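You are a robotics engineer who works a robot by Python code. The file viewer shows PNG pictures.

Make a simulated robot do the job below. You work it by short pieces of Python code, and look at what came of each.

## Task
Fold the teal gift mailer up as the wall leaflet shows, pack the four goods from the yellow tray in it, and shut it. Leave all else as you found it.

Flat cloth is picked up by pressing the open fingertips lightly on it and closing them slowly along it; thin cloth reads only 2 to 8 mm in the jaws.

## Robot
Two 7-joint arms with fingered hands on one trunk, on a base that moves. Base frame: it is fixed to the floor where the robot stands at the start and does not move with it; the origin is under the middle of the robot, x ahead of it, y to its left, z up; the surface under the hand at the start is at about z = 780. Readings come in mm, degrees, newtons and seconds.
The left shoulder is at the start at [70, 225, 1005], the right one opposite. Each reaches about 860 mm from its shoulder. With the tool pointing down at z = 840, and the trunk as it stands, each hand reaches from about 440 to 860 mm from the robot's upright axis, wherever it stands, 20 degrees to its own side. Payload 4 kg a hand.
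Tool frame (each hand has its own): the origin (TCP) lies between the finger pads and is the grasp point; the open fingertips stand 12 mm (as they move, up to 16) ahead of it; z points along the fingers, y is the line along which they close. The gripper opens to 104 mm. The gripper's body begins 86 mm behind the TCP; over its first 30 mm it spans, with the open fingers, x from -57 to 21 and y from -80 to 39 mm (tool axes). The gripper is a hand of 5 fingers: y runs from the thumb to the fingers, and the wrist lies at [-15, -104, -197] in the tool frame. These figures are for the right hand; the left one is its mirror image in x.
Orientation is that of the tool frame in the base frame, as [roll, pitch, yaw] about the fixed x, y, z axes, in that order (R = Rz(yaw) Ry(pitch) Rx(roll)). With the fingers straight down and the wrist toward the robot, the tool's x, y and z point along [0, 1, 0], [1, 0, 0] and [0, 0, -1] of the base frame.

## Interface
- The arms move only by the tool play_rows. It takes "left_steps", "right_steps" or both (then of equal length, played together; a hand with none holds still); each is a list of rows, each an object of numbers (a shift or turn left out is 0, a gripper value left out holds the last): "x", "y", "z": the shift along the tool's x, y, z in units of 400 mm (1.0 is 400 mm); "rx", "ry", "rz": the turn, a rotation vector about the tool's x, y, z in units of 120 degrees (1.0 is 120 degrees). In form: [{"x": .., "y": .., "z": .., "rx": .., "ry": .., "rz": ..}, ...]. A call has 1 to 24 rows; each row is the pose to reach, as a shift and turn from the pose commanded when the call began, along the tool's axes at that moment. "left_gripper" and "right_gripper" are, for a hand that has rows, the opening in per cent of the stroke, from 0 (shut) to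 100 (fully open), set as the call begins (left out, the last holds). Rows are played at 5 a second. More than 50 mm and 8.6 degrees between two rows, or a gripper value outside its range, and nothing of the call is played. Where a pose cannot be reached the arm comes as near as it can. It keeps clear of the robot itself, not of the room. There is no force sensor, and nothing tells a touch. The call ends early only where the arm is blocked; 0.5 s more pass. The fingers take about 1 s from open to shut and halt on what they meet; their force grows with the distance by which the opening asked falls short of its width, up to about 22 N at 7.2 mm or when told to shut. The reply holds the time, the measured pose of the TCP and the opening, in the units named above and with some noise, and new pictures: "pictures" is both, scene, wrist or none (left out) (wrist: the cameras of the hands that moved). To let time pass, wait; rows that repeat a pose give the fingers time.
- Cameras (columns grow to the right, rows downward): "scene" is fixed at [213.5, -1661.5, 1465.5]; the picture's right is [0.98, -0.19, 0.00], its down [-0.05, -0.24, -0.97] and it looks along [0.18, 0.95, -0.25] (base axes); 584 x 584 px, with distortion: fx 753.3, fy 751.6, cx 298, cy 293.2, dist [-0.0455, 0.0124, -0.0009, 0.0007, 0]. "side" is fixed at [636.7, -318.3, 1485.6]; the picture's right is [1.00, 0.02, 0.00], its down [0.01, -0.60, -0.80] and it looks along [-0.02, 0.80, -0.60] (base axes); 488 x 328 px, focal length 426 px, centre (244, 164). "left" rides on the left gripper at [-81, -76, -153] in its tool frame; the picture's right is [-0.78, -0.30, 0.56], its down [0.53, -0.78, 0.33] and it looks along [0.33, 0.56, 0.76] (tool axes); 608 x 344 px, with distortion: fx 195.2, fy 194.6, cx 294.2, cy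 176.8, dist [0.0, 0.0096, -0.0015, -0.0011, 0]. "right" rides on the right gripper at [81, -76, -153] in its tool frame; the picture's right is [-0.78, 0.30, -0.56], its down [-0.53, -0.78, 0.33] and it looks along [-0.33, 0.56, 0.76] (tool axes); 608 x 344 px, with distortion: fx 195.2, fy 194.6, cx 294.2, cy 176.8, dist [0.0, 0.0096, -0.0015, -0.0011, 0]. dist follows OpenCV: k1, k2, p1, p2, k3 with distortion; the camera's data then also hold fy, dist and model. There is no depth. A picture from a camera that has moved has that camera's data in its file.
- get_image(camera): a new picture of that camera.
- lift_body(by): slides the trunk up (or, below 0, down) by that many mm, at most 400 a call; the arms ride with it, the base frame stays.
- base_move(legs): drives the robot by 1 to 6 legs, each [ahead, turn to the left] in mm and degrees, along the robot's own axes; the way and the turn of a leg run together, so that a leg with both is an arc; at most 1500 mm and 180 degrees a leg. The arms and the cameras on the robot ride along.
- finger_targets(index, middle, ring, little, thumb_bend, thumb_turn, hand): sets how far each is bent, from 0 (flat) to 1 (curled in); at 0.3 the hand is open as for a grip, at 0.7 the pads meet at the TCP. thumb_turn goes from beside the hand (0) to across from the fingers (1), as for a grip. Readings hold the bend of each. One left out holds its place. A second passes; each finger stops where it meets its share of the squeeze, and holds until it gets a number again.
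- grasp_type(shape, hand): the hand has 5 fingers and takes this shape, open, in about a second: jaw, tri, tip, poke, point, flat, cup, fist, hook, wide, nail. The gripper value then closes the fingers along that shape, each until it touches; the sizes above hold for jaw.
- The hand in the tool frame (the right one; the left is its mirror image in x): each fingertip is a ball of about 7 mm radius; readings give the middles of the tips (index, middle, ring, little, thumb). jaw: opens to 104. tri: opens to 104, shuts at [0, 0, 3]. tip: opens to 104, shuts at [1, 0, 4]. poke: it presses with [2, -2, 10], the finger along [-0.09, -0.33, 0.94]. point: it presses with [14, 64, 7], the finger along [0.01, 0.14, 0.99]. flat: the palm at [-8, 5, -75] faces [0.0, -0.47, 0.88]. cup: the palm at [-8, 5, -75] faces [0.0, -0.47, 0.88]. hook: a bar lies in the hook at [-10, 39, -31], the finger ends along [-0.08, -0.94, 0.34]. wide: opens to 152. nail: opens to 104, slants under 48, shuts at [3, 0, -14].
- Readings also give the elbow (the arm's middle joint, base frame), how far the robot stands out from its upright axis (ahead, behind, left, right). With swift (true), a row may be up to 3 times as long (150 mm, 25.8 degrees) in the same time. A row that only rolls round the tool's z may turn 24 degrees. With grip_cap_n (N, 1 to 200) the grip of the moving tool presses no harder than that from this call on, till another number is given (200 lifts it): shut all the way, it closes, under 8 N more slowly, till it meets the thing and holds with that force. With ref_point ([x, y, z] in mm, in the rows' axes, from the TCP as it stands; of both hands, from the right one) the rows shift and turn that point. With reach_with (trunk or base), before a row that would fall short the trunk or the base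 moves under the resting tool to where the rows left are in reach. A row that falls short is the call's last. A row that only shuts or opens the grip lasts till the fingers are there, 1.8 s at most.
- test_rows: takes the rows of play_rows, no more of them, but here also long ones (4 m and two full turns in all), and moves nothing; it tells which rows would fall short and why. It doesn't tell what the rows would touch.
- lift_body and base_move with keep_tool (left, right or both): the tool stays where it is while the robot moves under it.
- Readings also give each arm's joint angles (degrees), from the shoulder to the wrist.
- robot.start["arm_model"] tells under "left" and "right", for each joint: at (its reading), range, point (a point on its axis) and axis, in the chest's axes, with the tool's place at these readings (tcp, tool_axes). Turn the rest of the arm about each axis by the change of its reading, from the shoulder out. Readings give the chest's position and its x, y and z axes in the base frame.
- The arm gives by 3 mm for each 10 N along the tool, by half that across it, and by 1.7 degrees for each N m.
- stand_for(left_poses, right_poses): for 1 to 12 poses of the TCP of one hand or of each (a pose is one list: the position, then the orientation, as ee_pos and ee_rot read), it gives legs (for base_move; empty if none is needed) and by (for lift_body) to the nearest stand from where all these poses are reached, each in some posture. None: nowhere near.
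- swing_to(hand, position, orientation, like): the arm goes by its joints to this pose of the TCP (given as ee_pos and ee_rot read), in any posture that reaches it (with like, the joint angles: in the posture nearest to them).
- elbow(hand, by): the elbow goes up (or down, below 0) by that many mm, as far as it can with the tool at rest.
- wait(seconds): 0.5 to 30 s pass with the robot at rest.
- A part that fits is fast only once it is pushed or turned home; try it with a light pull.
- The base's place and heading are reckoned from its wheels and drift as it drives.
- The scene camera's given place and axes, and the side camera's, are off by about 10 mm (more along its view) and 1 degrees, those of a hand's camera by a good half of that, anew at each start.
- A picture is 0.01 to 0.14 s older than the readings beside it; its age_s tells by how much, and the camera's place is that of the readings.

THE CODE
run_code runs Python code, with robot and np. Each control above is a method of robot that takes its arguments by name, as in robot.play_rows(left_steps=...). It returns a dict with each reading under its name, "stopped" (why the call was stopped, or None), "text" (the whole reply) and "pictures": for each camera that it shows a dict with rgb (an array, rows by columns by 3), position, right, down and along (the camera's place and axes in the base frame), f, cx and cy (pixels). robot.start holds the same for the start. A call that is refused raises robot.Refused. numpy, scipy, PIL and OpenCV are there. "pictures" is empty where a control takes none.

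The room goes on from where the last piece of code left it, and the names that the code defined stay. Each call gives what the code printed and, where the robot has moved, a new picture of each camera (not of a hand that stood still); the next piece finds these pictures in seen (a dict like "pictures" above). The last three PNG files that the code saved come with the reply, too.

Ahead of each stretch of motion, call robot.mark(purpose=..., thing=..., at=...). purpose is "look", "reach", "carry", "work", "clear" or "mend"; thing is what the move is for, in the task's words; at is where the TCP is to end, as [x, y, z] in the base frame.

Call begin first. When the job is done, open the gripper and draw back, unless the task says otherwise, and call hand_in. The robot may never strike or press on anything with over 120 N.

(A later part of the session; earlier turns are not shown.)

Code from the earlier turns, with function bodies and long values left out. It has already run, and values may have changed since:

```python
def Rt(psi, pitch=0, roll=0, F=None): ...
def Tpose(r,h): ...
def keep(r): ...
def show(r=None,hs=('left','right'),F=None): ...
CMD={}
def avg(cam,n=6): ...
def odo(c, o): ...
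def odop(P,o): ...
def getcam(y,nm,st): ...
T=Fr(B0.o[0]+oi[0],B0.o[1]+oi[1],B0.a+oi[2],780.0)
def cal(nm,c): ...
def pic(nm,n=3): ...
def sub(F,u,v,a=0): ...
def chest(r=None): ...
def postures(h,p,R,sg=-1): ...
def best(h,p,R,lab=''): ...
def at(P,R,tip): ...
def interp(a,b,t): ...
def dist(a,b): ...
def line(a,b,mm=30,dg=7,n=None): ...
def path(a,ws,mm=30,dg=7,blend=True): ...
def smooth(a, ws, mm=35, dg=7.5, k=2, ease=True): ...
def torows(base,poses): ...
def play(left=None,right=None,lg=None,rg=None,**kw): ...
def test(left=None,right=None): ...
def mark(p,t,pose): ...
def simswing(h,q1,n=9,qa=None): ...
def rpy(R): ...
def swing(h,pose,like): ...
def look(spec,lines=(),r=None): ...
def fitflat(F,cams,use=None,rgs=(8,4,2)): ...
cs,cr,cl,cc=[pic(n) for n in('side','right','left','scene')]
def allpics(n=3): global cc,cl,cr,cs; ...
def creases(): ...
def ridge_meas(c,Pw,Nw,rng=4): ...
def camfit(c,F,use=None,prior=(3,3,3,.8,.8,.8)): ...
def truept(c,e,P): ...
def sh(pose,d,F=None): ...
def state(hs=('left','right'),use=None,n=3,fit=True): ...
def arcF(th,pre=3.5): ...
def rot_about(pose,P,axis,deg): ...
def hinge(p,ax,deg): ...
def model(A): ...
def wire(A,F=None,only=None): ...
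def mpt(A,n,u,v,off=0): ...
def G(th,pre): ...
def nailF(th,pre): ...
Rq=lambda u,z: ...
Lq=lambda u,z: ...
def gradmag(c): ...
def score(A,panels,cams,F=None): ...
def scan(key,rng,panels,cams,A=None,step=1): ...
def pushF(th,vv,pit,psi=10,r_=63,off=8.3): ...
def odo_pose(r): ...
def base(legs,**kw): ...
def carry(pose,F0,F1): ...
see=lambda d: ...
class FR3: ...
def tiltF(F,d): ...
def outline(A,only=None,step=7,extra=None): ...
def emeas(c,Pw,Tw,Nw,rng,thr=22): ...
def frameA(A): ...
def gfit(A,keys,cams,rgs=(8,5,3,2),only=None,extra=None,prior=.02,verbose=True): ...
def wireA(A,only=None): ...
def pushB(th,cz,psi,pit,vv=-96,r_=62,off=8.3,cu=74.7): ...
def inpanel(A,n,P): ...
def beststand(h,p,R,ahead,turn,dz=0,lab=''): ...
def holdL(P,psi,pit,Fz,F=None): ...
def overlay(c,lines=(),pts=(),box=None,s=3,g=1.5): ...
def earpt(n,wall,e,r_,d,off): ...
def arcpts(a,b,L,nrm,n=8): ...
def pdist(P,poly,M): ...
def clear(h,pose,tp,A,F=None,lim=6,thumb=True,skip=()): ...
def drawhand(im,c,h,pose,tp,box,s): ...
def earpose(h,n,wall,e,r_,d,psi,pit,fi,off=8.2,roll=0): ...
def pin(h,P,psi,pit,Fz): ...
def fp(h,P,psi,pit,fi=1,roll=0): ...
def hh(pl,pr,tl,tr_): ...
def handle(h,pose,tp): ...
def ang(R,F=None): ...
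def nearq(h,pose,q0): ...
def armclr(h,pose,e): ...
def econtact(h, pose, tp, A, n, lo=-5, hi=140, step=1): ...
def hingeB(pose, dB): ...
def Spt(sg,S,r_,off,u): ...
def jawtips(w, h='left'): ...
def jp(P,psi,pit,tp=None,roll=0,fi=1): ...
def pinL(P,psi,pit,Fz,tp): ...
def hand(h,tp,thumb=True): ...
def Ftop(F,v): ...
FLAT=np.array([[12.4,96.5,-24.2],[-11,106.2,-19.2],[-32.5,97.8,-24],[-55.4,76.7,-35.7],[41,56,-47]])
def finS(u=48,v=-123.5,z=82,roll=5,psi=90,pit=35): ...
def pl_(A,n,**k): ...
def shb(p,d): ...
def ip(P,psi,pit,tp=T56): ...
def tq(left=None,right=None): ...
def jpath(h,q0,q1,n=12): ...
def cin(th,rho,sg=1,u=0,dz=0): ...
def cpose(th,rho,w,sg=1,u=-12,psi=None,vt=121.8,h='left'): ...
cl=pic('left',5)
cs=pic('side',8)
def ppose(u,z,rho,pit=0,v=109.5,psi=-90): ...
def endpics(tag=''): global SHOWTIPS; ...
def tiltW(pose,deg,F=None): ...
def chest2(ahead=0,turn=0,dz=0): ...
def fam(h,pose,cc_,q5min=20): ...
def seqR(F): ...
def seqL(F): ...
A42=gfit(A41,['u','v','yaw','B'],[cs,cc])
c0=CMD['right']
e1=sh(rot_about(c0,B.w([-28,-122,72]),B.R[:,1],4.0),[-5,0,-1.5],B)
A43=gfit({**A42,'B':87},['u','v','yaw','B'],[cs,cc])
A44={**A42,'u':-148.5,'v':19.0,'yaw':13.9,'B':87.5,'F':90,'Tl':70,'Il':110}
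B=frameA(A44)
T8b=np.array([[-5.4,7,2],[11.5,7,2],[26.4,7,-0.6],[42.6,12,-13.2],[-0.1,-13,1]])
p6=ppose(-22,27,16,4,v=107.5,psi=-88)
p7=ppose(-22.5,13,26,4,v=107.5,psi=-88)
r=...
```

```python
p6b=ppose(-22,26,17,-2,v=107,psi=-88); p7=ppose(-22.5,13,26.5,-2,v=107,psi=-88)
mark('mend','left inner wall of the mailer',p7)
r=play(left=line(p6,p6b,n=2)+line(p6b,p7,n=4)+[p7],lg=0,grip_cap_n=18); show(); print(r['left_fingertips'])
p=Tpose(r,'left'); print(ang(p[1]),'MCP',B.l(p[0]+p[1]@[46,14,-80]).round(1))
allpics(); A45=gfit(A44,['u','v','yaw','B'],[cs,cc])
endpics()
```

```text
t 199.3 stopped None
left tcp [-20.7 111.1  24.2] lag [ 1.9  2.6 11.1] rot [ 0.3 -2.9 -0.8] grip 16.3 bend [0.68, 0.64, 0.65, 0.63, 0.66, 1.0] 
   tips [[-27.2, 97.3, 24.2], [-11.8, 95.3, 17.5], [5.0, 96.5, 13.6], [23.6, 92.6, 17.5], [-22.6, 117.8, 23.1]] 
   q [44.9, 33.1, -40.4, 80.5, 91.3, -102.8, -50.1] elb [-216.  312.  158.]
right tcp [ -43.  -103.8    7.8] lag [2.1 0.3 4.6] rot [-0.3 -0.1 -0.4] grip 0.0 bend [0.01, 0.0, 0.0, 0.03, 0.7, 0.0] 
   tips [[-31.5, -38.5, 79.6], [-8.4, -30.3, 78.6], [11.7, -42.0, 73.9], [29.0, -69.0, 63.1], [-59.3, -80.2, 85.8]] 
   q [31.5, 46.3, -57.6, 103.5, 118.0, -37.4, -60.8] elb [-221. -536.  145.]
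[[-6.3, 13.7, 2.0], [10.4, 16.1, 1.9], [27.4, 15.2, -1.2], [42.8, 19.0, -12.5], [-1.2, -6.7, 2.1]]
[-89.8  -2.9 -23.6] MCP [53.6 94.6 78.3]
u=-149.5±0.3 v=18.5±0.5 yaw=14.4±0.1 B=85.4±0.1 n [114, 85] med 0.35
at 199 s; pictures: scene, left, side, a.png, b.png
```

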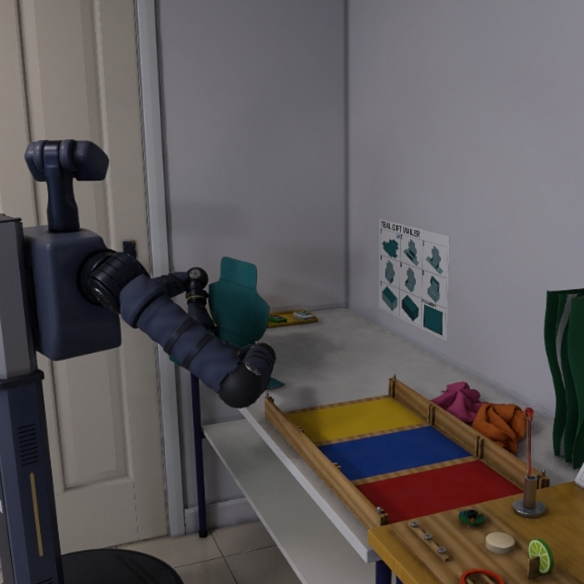

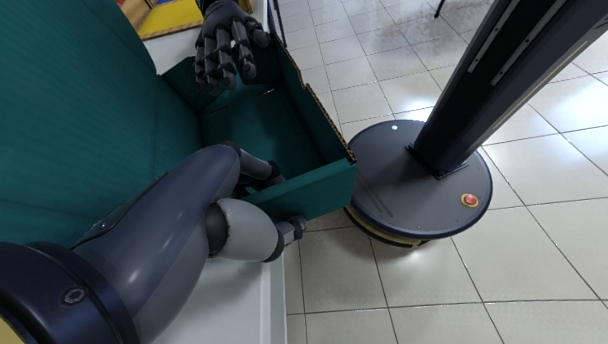

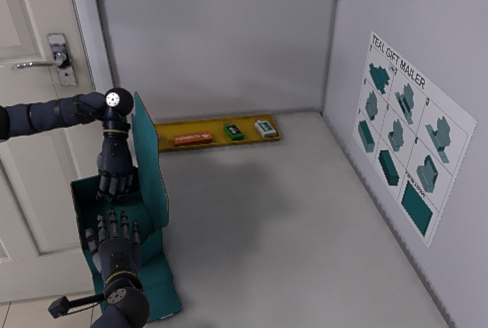

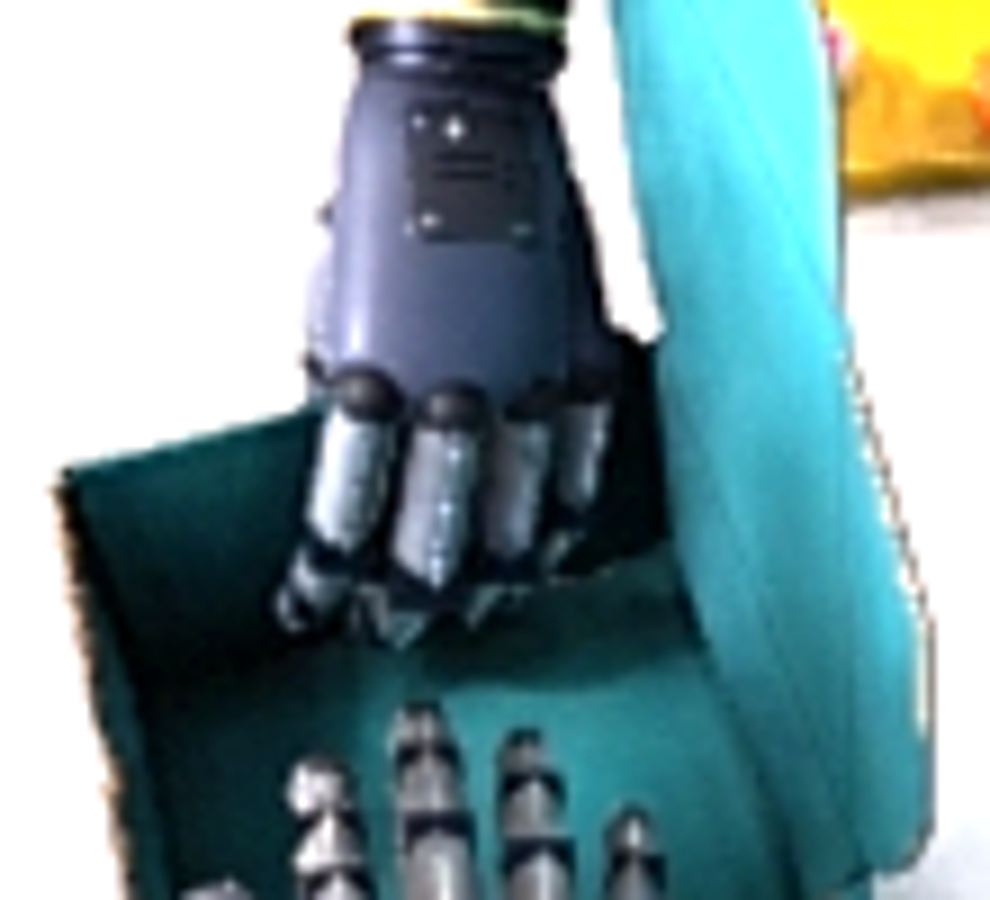

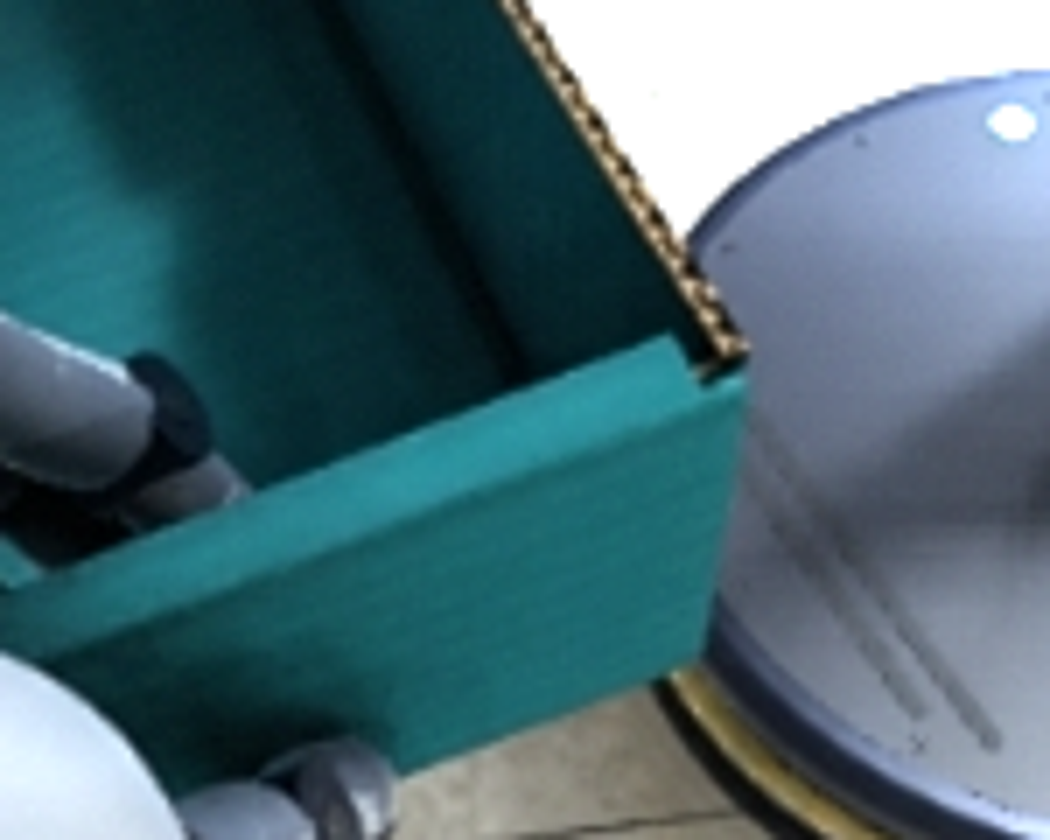

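```python
p5=ppose(-18,31,5,-4,v=108.5,psi=-89.5)
S5=[p7]+smooth(CMD['left'],[ppose(-21,29,20,-2,v=108,psi=-89),p5],9,6,k=1)
mark('clear','left inner wall of the mailer',p5)
r=play(left=S5,lg=24); show(); print(r['left_fingertips'])
allpics(); A46=gfit(A45,['u','v','yaw','B'],[cs,cc])
endpics()
```

```text
t 202.1 stopped None
left tcp [-18.1 109.   31.5] lag [-0.1 -1.   0.4] rot [ 0.1  0.  -0.1] grip 38.1 bend [0.56, 0.56, 0.56, 0.56, 0.54, 1.0] 
   tips [[-24.9, 84.1, 25.9], [-7.5, 83.3, 26.0], [8.9, 83.3, 28.2], [24.6, 81.2, 38.2], [-18.2, 135.6, 30.7]] 
   q [39.2, 39.5, -37.1, 98.4, 84.3, -92.1, -52.2] elb [-250.  339.  154.]
right tcp [ -43.6 -104.1    6.8] lag [ 1.6 -0.   3.6] rot [-0.3 -0.4 -0.7] grip 0.0 bend [0.02, 0.0, 0.0, 0.0, 0.7, 0.0] 
   tips [[-32.2, -39.5, 75.7], [-8.9, -30.8, 77.7], [11.1, -42.6, 73.2], [31.2, -69.6, 65.3], [-59.6, -81.0, 85.4]] 
   q [31.5, 46.5, -57.8, 104.0, 117.6, -37.0, -60.7] elb [-225. -540.  148.]
[[-6.5, 25.2, 4.4], [10.9, 26.0, 2.7], [27.0, 25.9, -0.9], [41.8, 27.3, -12.4], [0.2, -26.5, 2.7]]
u=-151.3±0.3 v=19.4±0.5 yaw=15.2±0.1 B=85.7±0.1 n [110, 100] med 0.25
at 202 s; pictures: scene, left, side, a.png, b.png
```

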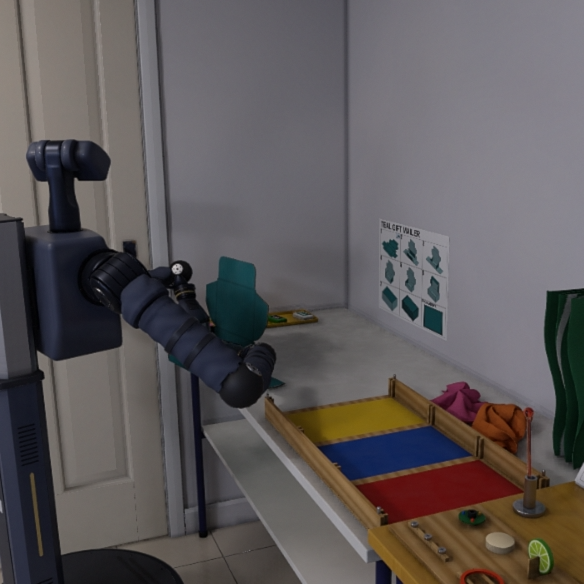

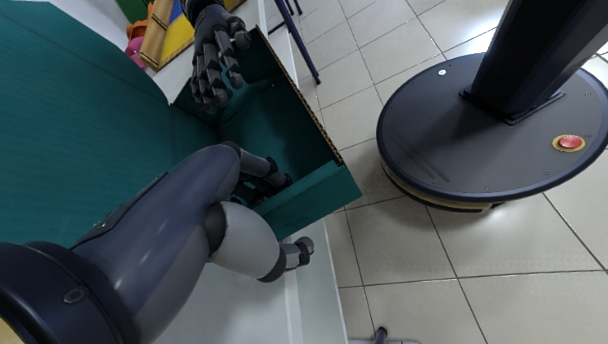

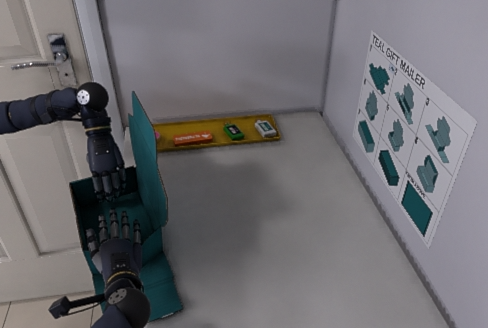

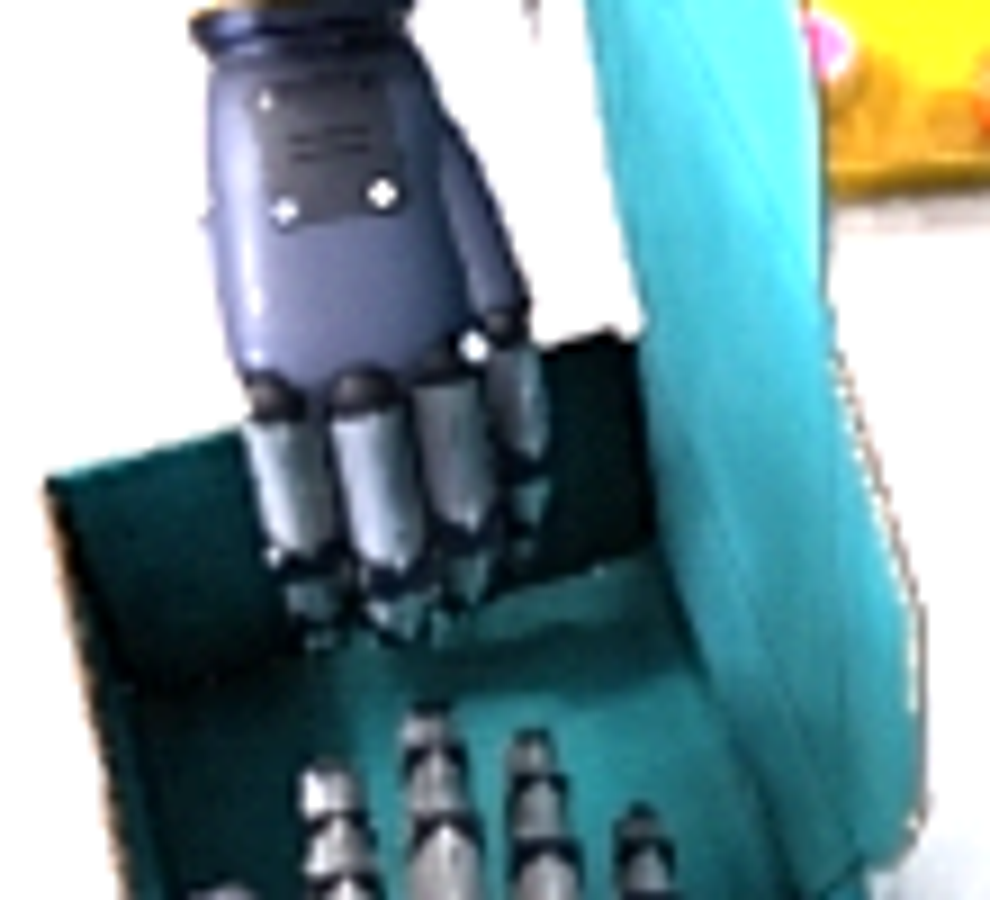

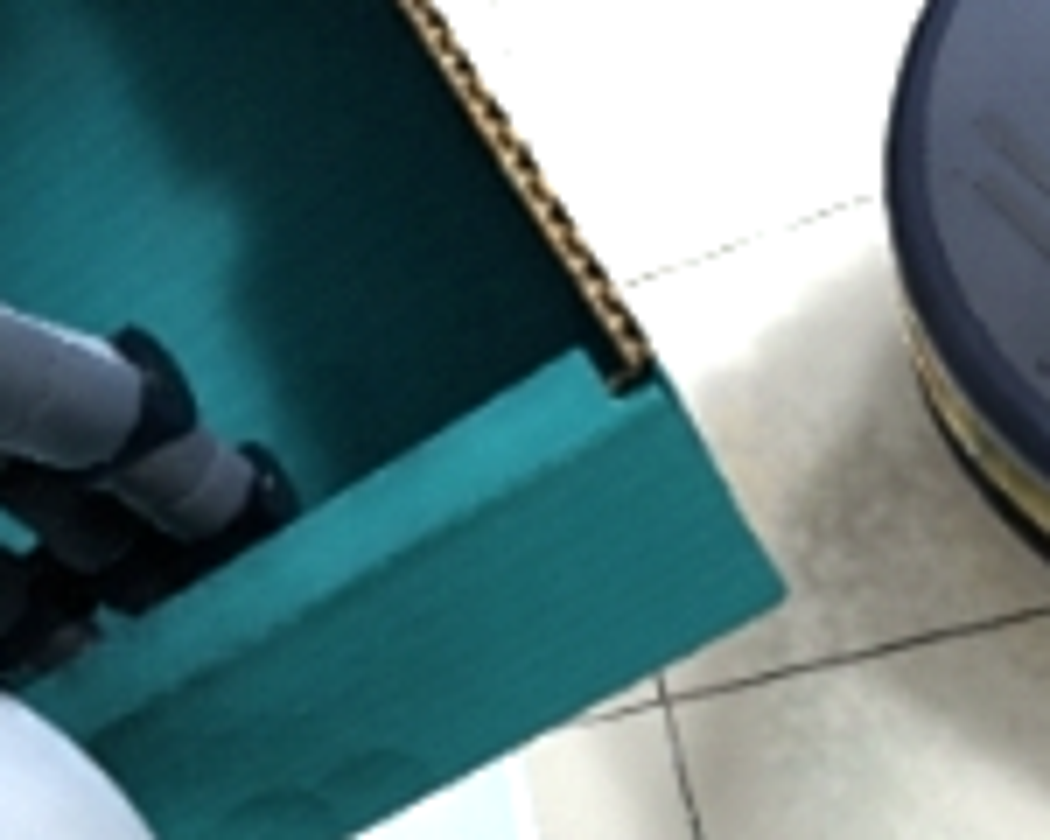

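```python
A46.update(Tl=90,Il=90,Sl=90,efl=90,ebl=90,F=86); B=frameA(A46)
p8=ppose(-15,31,4,-5,v=109,psi=-90)
mark('reach','left side wall of the mailer',p8)
r=play(left=[p8]*3,lg=0,grip_cap_n=200); show(hs=('left',))
mark('reach','right ears of the mailer',CMD['right'])
r=keep(robot.lift_body(by=120,keep_tool='both')); show()
for h in('left','right'): CMD[h]=Tpose(r,h)
print(r['left_fingertips'],r['chest position'])
allpics(); A47=gfit(A46,['u','v','yaw','B'],[cs,cc])
look([('side',(50,80,210,328),4,2.0),('right',None,1.6,1.8),('left',(100,0,450,300),2.8,2)],wireA(A47))
```

```text
t 203.6 stopped None
left tcp [-14.2 110.6  30.9] lag [ 0.8  0.1 -0.2] rot [-0.3 -0.2 -0.1] grip 16.6 bend [0.65, 0.65, 0.66, 0.67, 0.62, 1.0] 
   tips [[-20.8, 97.4, 26.0], [-3.6, 97.0, 25.3], [14.1, 100.0, 27.1], [30.3, 96.8, 39.3], [-15.4, 128.0, 29.1]] 
   q [38.5, 40.4, -36.8, 100.5, 83.3, -91.2, -51.1] elb [-242.  348.  152.]
t 206.2 stopped None
left tcp [-14.7 110.3  29.8] lag [ 0.3 -0.2 -1.3] rot [-0.2 -0.1 -0.3] grip 6.6 bend [0.68, 0.67, 0.67, 0.7, 0.69, 1.0] 
   tips [[-19.4, 99.5, 25.0], [-4.9, 99.1, 25.7], [12.6, 99.4, 27.3], [27.8, 99.9, 37.4], [-13.9, 119.0, 28.9]] 
   q [31.0, 37.1, -41.9, 88.7, 77.3, -79.8, -63.7] elb [-263.  331.  244.]
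right tcp [ -41.3 -106.     6. ] lag [ 3.6 -1.8  2.8] rot [-0.3 -0.3 -0.6] grip 0.0 bend [0.01, 0.0, 0.0, 0.0, 0.73, 0.0] 
   tips [[-28.2, -41.7, 76.2], [-5.0, -33.5, 76.9], [14.8, -45.7, 72.3], [37.0, -73.9, 74.7], [-56.8, -82.2, 84.0]] 
   q [22.5, 35.9, -54.8, 83.5, 123.2, -42.8, -83.1] elb [-257. -488.  214.]
[[-4.3, 11.2, 4.2], [10.1, 11.4, 2.5], [27.5, 10.8, -0.3], [42.0, 9.3, -11.3], [0.8, -8.6, 1.6]] [-48.8, 83.9, 1246.9]
u=-152.9±0.3 v=19.2±0.4 yaw=16.1±0.1 B=85.8±0.1 n [108, 124] med 0.22
at 206 s; pictures: scene, left, side, a.png, b.png, c.png
```

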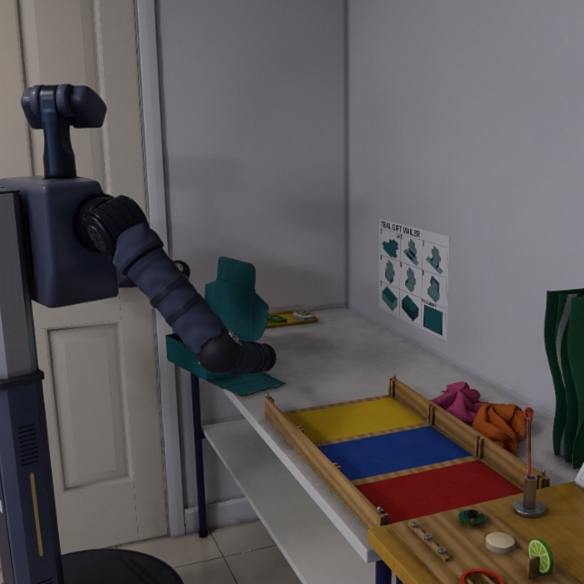

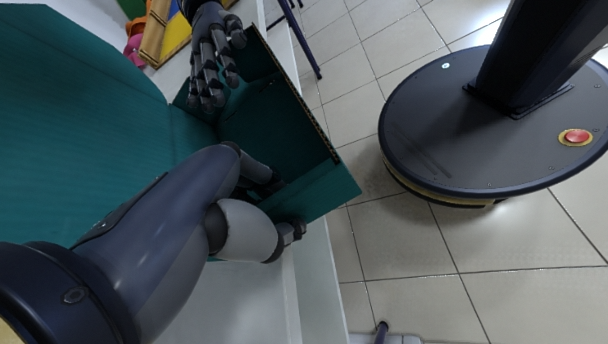

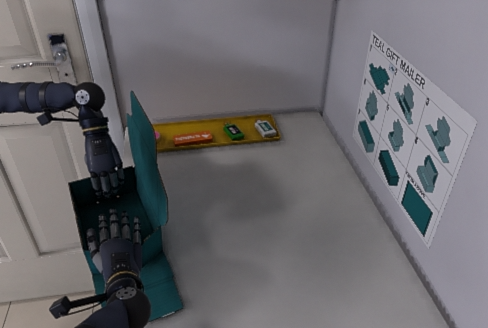

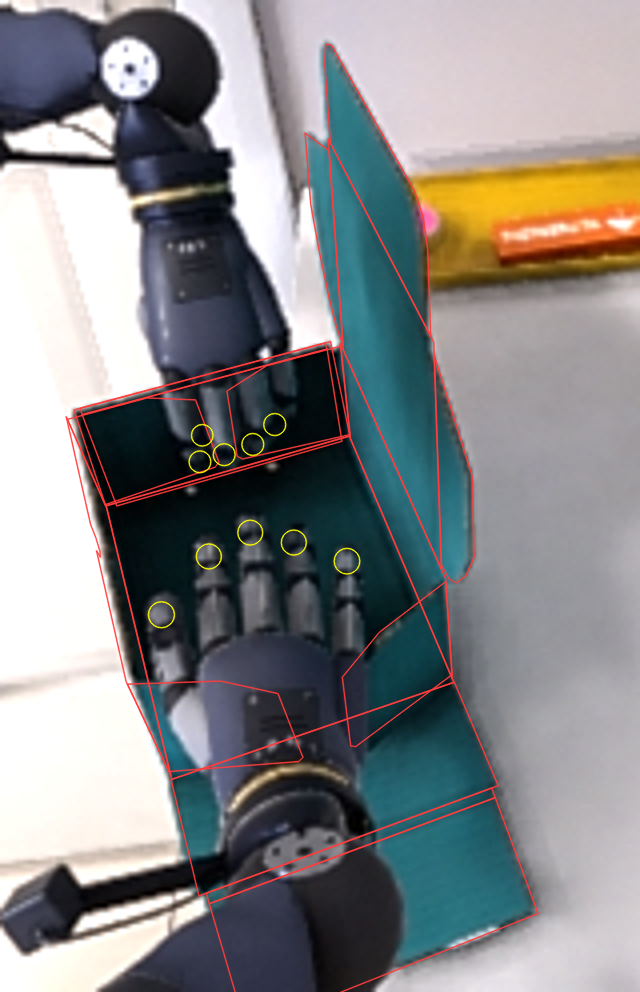

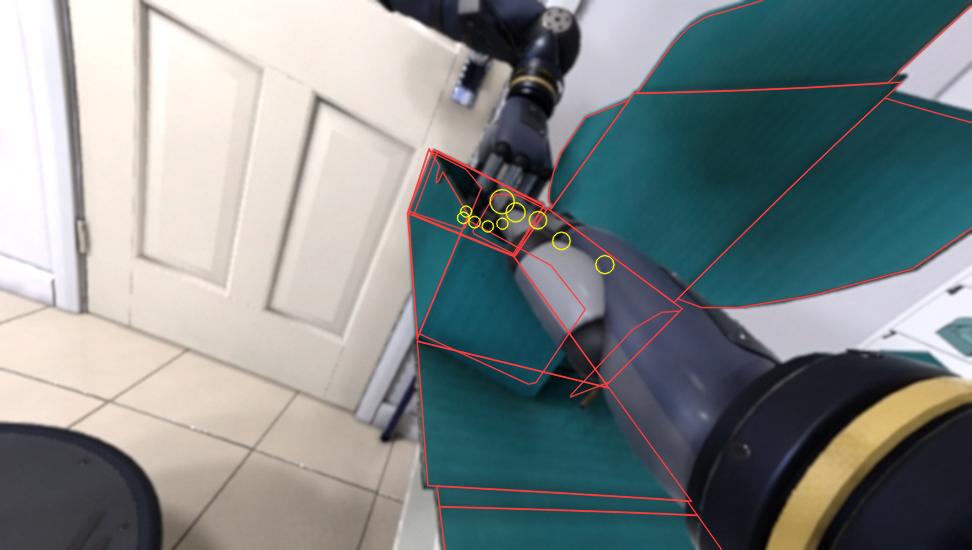

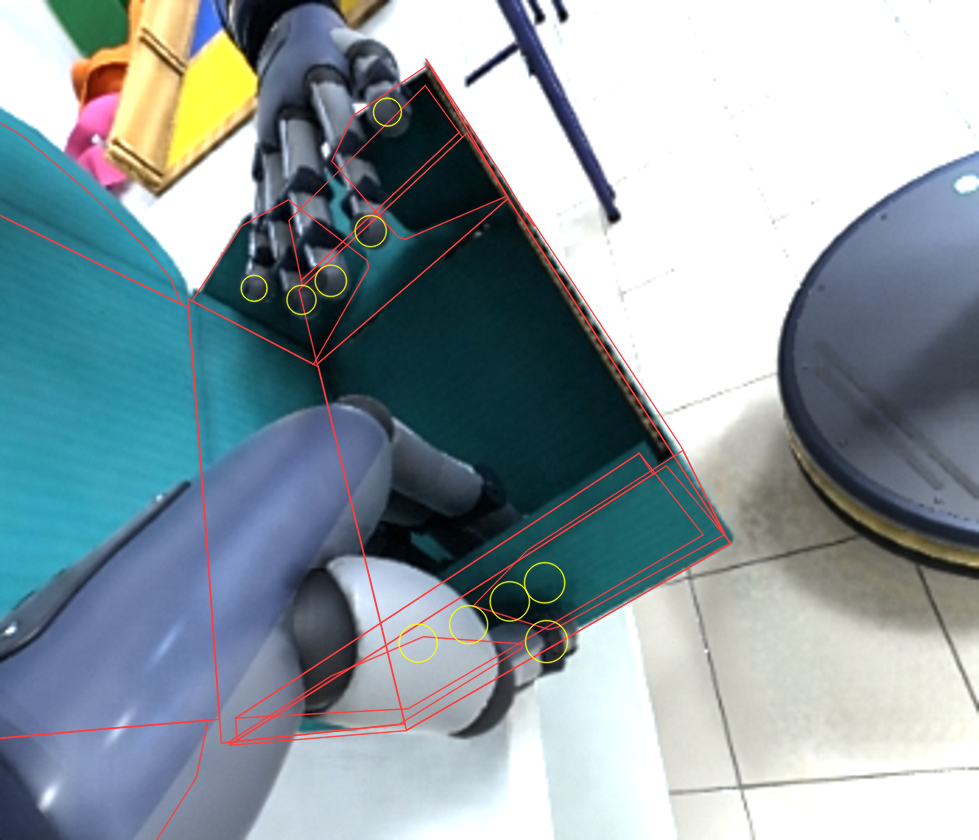

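```python
B=frameA(A47); A47['F']=87
def rel(F,pose): return (F.l(pose[0]),F.R.T@pose[1])
def absp(F,g): return (F.w(g[0]),F.R@g[1])
G=rel(B,CMD['left']); W=sub(T,-145,20,0)
def fr(F,P,psi,pit,tip,roll=0): return at(F.w(P),Rt(psi,pit,roll,F=F),tip)
now=CMD['right']; print(ang(now[1]))
w1=(now[0]+B.R@[0,-8,17],now[1]); w2=fr(sub(T,-149,20,8),(-4,-135,96),86,25,FLAT[1]); w3=fr(W,(2,-166,70),90,22,FLAT[1]); w4=fr(W,(2,-162,36),90,22,FLAT[1])
RR=smooth(now,[w1,w2,w3,w4],24,6,k=1); n=len(RR)
ss=np.clip((np.arange(1,n+1)-2.)/(n-4),0,1); ss=ss*ss*(3-2*ss)
Fs=[(-152.9+(7.9)*s,19.2+.8*s,16.1*(1-s)) for s in ss]
LL=[absp(sub(T,*f),(G[0]+[0,0,1.5*np.sin(np.pi*s)],G[1])) for f,s in zip(Fs,ss)]
for p,f in zip(RR,Fs): print(np.round(f),clear('right',p,FLAT,{**A47,'efr':65,'ebr':62,'F':85},F=sub(T,*f),lim=7))
t=tq(left=LL,right=RR); print(t)
```

```text
[72.9 33.3 15.5]
[-153.   19.   16.] ['efr:t7 5', 'ebr:l2 7']
[-153.   19.   16.] []
[-152.   19.   14.] []
[-150.   19.   10.] []
[-148.   20.    6.] []
[-146.   20.    2.] []
[-145.   20.    0.] []
[-145.   20.    0.] []
[-145.   20.    0.] []
every row is in reach
at 206 s; pictures: scene, side
```

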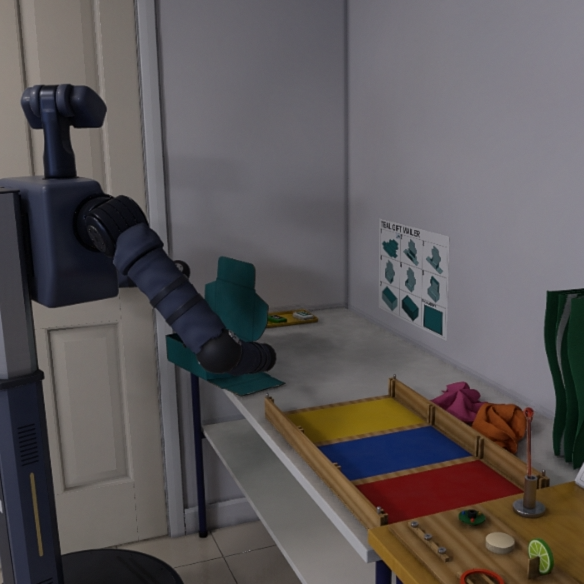

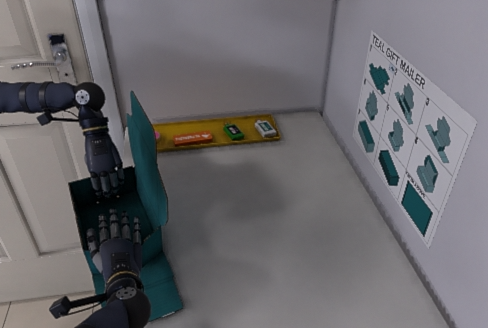

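```python
RR=smooth(now,[w1,w2,w3,w4],18,5,k=1); n=len(RR)
ss=np.clip((np.arange(1,n+1)-2.)/(n-3),0,1); ss=ss*ss*(3-2*ss)
Fs=[(-152.9+(7.9)*s,19.2+.8*s,16.1*(1-s)) for s in ss]
LL=[absp(sub(T,*f),(G[0]+[0,0,1.5*np.sin(np.pi*s)],G[1])) for f,s in zip(Fs,ss)]
mark('reach','right ears of the mailer',RR[-1])
r=play(left=LL,right=RR); show(F=W)
allpics(); A48=gfit({**A47,'u':-145,'v':20,'yaw':0,'B':84,'F':85,'efr':66,'ebr':64},['u','v','yaw','B','F','efr','ebr'],[cs,cc,cr],rgs=(10,6,4,2))
look([('side',(50,80,210,328),4,2.0),('right',None,1.6,1.8),('left',(100,0,450,300),2.8,2)],wireA(A48))
```

```text
t 209.7 stopped None
left tcp [-12.4 109.6  31.3] lag [-0.9 -0.7  1.5] rot [-0.2  0.2  0.6] grip 6.6 bend [0.66, 0.68, 0.69, 0.71, 0.69, 1.0] 
   tips [[-19.7, 98.4, 27.2], [-0.9, 99.2, 26.8], [14.2, 100.3, 28.6], [30.8, 100.3, 40.6], [-13.1, 116.9, 29.7]] 
   q [40.8, 29.8, -46.0, 73.4, 79.6, -88.5, -81.6] elb [-293.  228.  255.]
right tcp [ -11.5 -252.7  -27.4] lag [-2.5  0.6 -5.8] rot [-0.   0.8  0.3] grip 0.0 bend [0.01, 0.0, 0.0, 0.0, 0.71, 0.0] 
   tips [[-21.7, -174.5, 27.6], [-1.4, -161.7, 29.4], [20.4, -170.8, 31.4], [44.0, -195.7, 31.9], [-51.2, -218.8, 38.2]] 
   q [9.7, 54.3, -49.8, 95.8, 118.8, -32.2, -89.9] elb [-166. -637.  268.]
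u=-135.1±0.2 v=18.6±0.4 yaw=6.1±0.1 B=85.7±0.1 F=96.1±9.4 efr=33.6±6.8 ebr=64.0±25.0 n [83, 125, 107] med 0.36
at 210 s; pictures: scene, right, left, side, a.png, b.png, c.png
```

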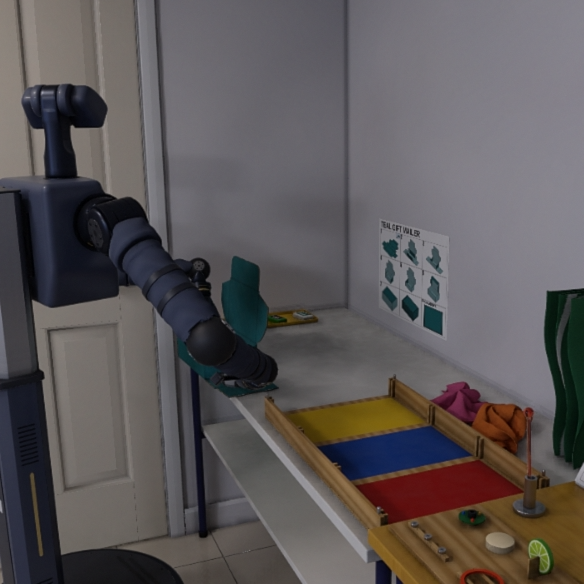

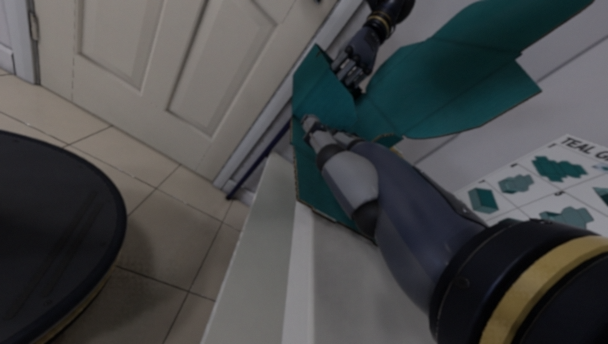

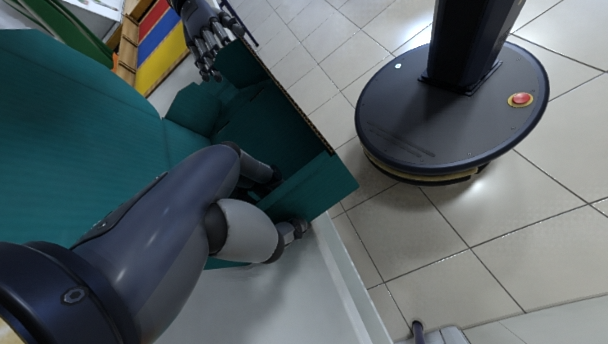

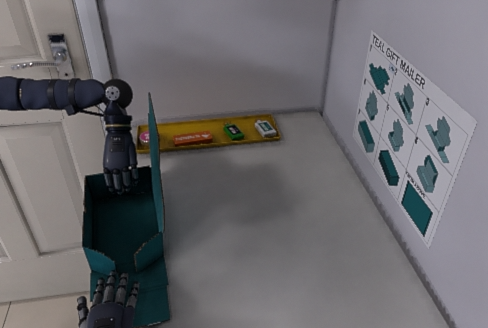

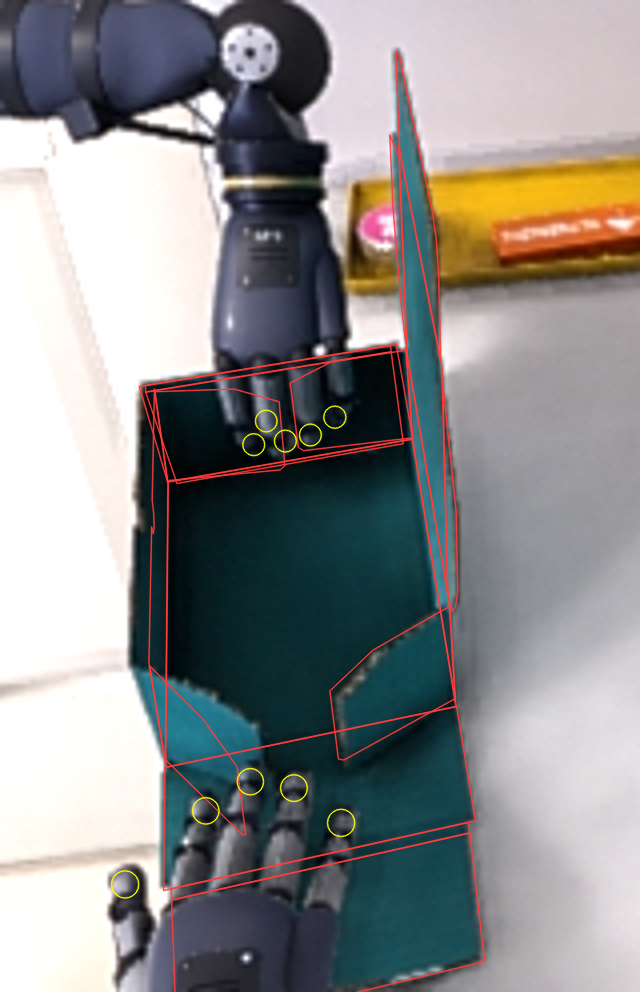

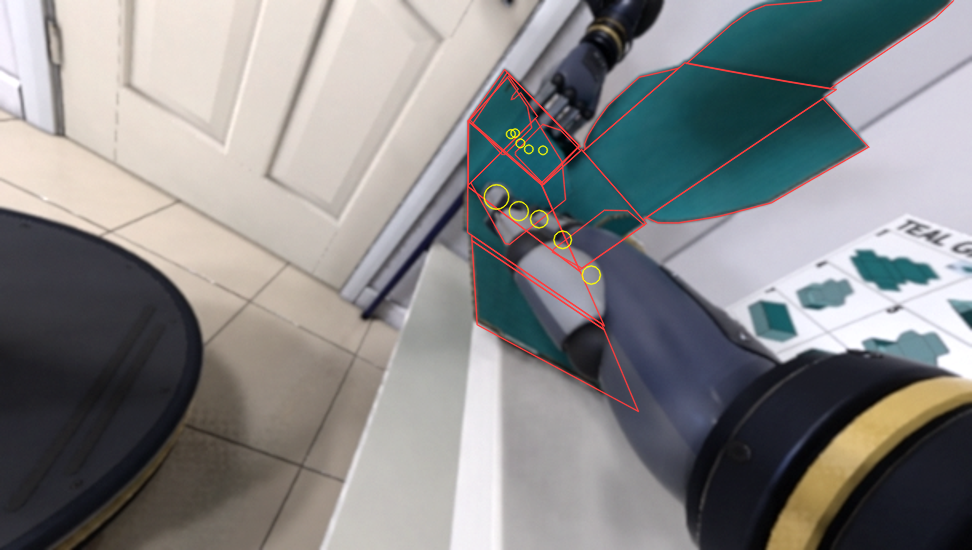

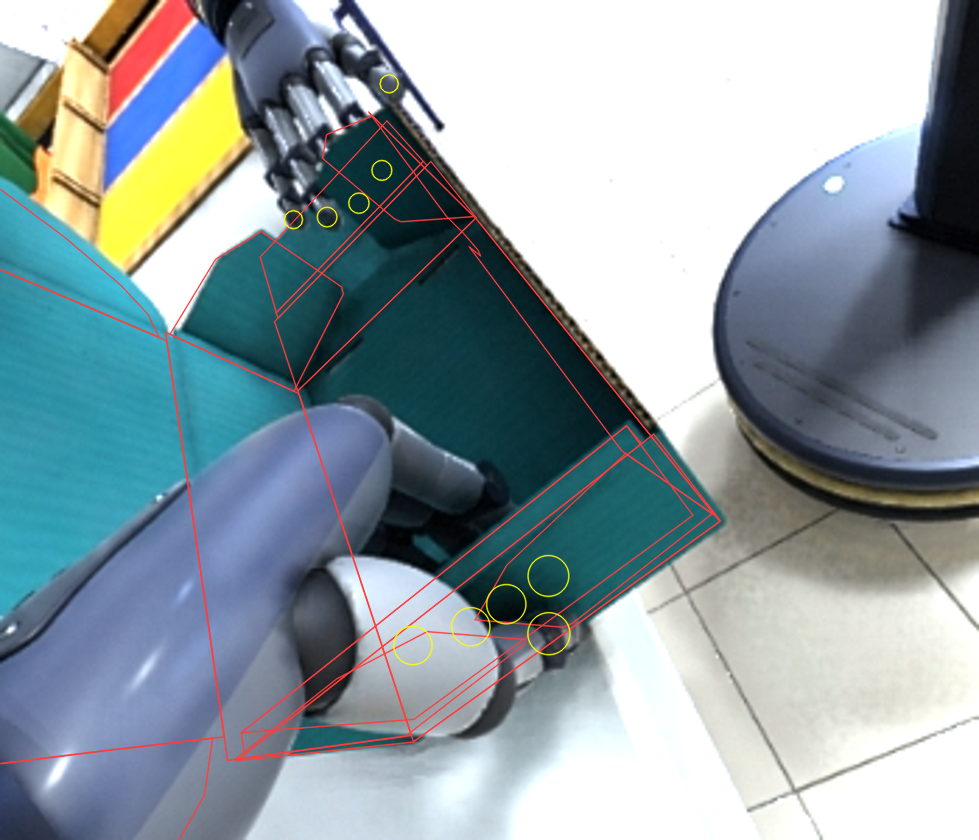

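```python
CMD['right']=(CMD['right'][0]+sub(T,0,0,15.2).R@[-3.6,1.8,-2.8],CMD['right'][1]); CMD['left']=(CMD['left'][0]+[0,0,1.3],CMD['left'][1])
A48.update(F=86,efr=60,ebr=60); B=frameA(A48); show()
SHOWTIPS=False
ls=[pl_(A48,'efr',efr=e) for e in(55,65)]+[pl_(A48,'ebr',ebr=e) for e in(55,65)]+[pl_(A48,'F')]
look([('side',(75,215,175,295),10,2.5),('left',(150,20,300,160),7,2.5)],ls)
SHOWTIPS=True
```

```text
t 209.7 stopped None
left tcp [-10.4 112.8  31.3] lag [-0.9 -0.6  0.2] rot [-0.2  0.2  0.6] grip 6.6 bend [0.66, 0.68, 0.69, 0.71, 0.69, 1.0] 
   tips [[-18.8, 102.4, 27.2], [-0.1, 101.1, 26.8], [15.1, 100.7, 28.6], [31.6, 98.9, 40.6], [-10.3, 120.1, 29.7]] 
   q [40.8, 29.8, -46.0, 73.4, 79.6, -88.5, -81.6] elb [-276.  261.  255.]
right tcp [ -48.  -247.6  -27.4] lag [ 1.4 -0.3 -3. ] rot [0.1 0.8 0.3] grip 0.0 bend [0.01, 0.0, 0.0, 0.0, 0.71, 0.0] 
   tips [[-49.8, -168.8, 27.6], [-28.3, -158.2, 29.4], [-7.6, -169.6, 31.4], [13.2, -196.9, 31.9], [-83.9, -209.7, 38.2]] 
   q [9.7, 54.3, -49.8, 95.8, 118.8, -32.2, -89.9] elb [-243. -613.  268.]
at 210 s; pictures: a.png, b.png
```

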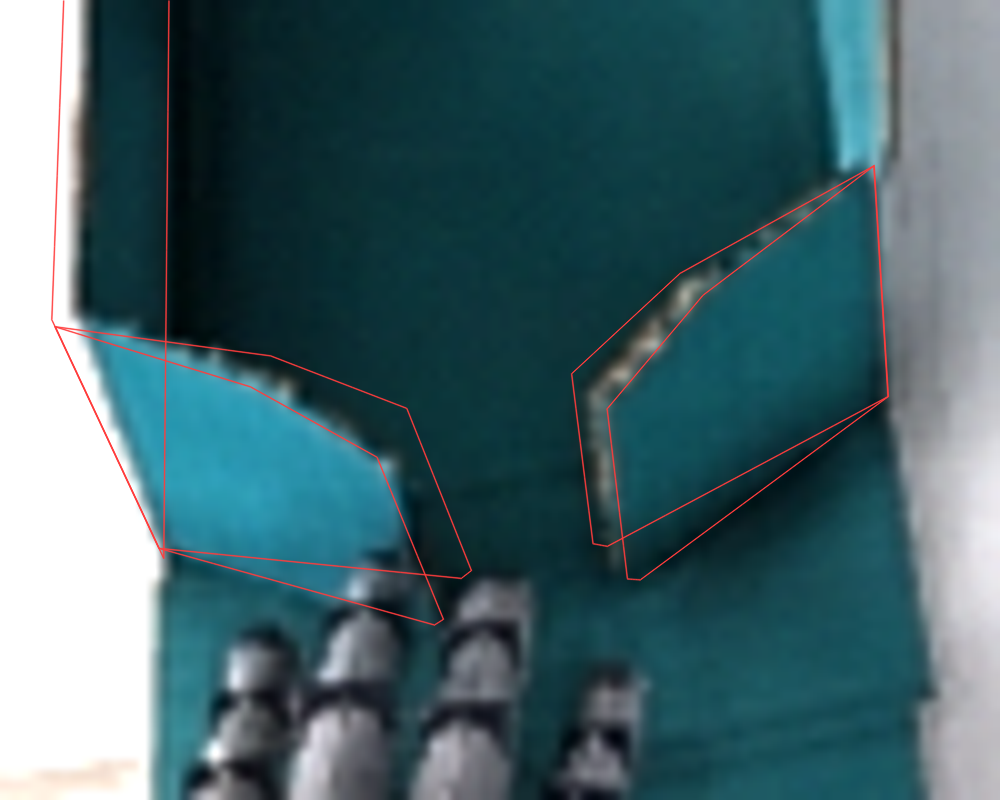

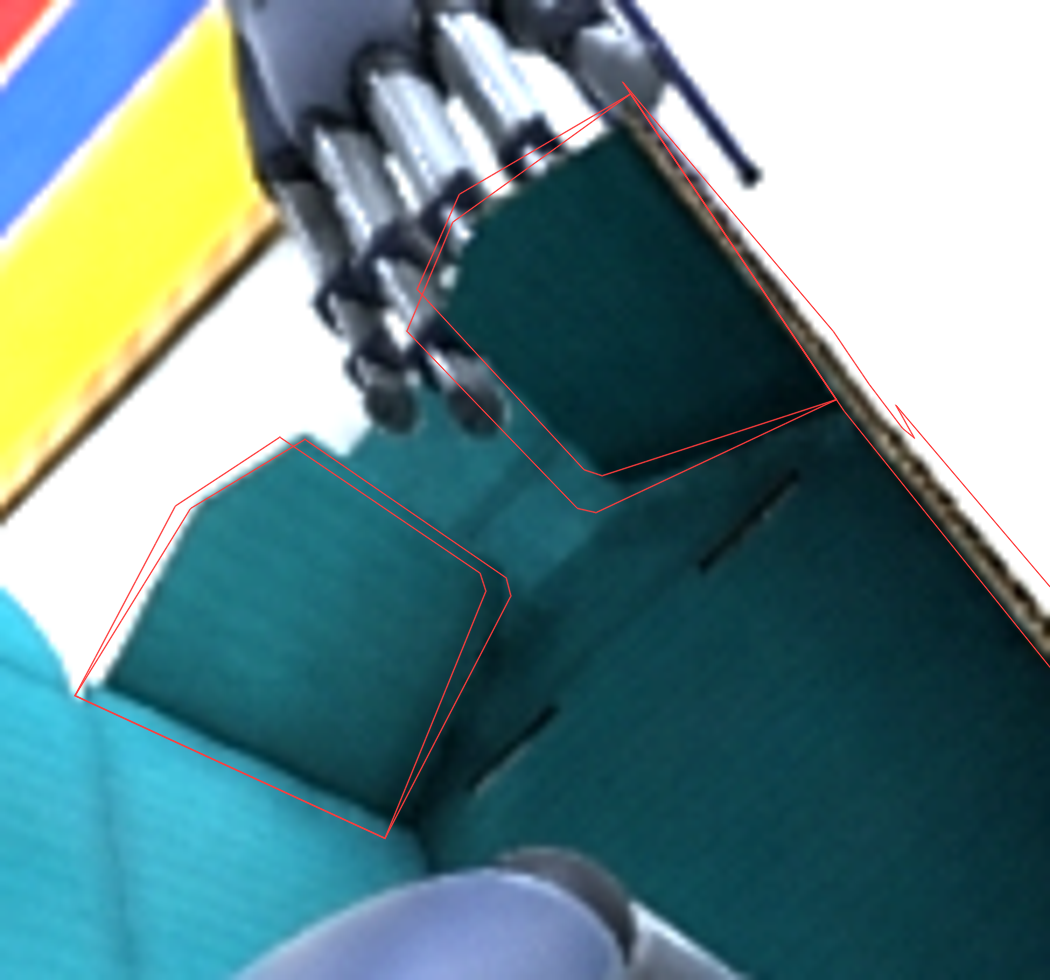

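```python
A48.update(F=89.5,efr=55,ebr=59)
l0=CMD['left']; l1=rot_about(l0,l0[0],[0,0,1.],-7.0); l1=(l1[0]+T.R@[-2,0,0],l1[1])
r0=CMD['right']; r1=(r0[0]+T.R@[0,-8,5],r0[1])
mark('carry','mailer',l1)
r=play(left=[l0]+line(l0,l1,n=4),right=line(r0,r1,n=2))
allpics(); A49=gfit({**A48,'u':-150,'v':19,'yaw':-0.5},['u','v','yaw','B'],[cs,cc],rgs=(10,6,4,2)); B=frameA(A49); show()
look([('side',(50,80,210,328),4,2.0),('left',(100,0,450,300),2.8,2)],wireA(A49))
```

```text
u=-148.2±0.3 v=19.1±1.1 yaw=-1.2±0.1 B=86.1±0.1 n [81, 102] med 0.35
t 211.2 stopped None
left tcp [-12.  111.7  31.4] lag [0.7 0.7 0.3] rot [-0.   0.5  0.5] grip 6.6 bend [0.66, 0.68, 0.69, 0.71, 0.69, 1.0] 
   tips [[-20.4, 101.4, 27.3], [-1.7, 100.2, 26.8], [13.5, 99.7, 28.5], [30.1, 98.0, 40.4], [-12.0, 119.0, 29.8]] 
   q [42.7, 28.5, -47.7, 70.8, 80.0, -91.9, -87.6] elb [-279.  220.  258.]
right tcp [  -2.  -260.5  -21.9] lag [ 2.3 -0.8 -2.5] rot [-0.   0.8  0.3] grip 0.0 bend [0.02, 0.0, 0.0, 0.0, 0.71, 0.0] 
   tips [[-15.3, -182.0, 31.9], [6.3, -169.3, 34.9], [28.2, -178.0, 36.9], [52.3, -202.0, 40.5], [-42.4, -227.4, 43.7]] 
   q [8.9, 55.5, -48.7, 96.4, 119.8, -32.9, -90.4] elb [-149. -644.  270.]
at 211 s; pictures: scene, right, left, side, a.png, b.png
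```

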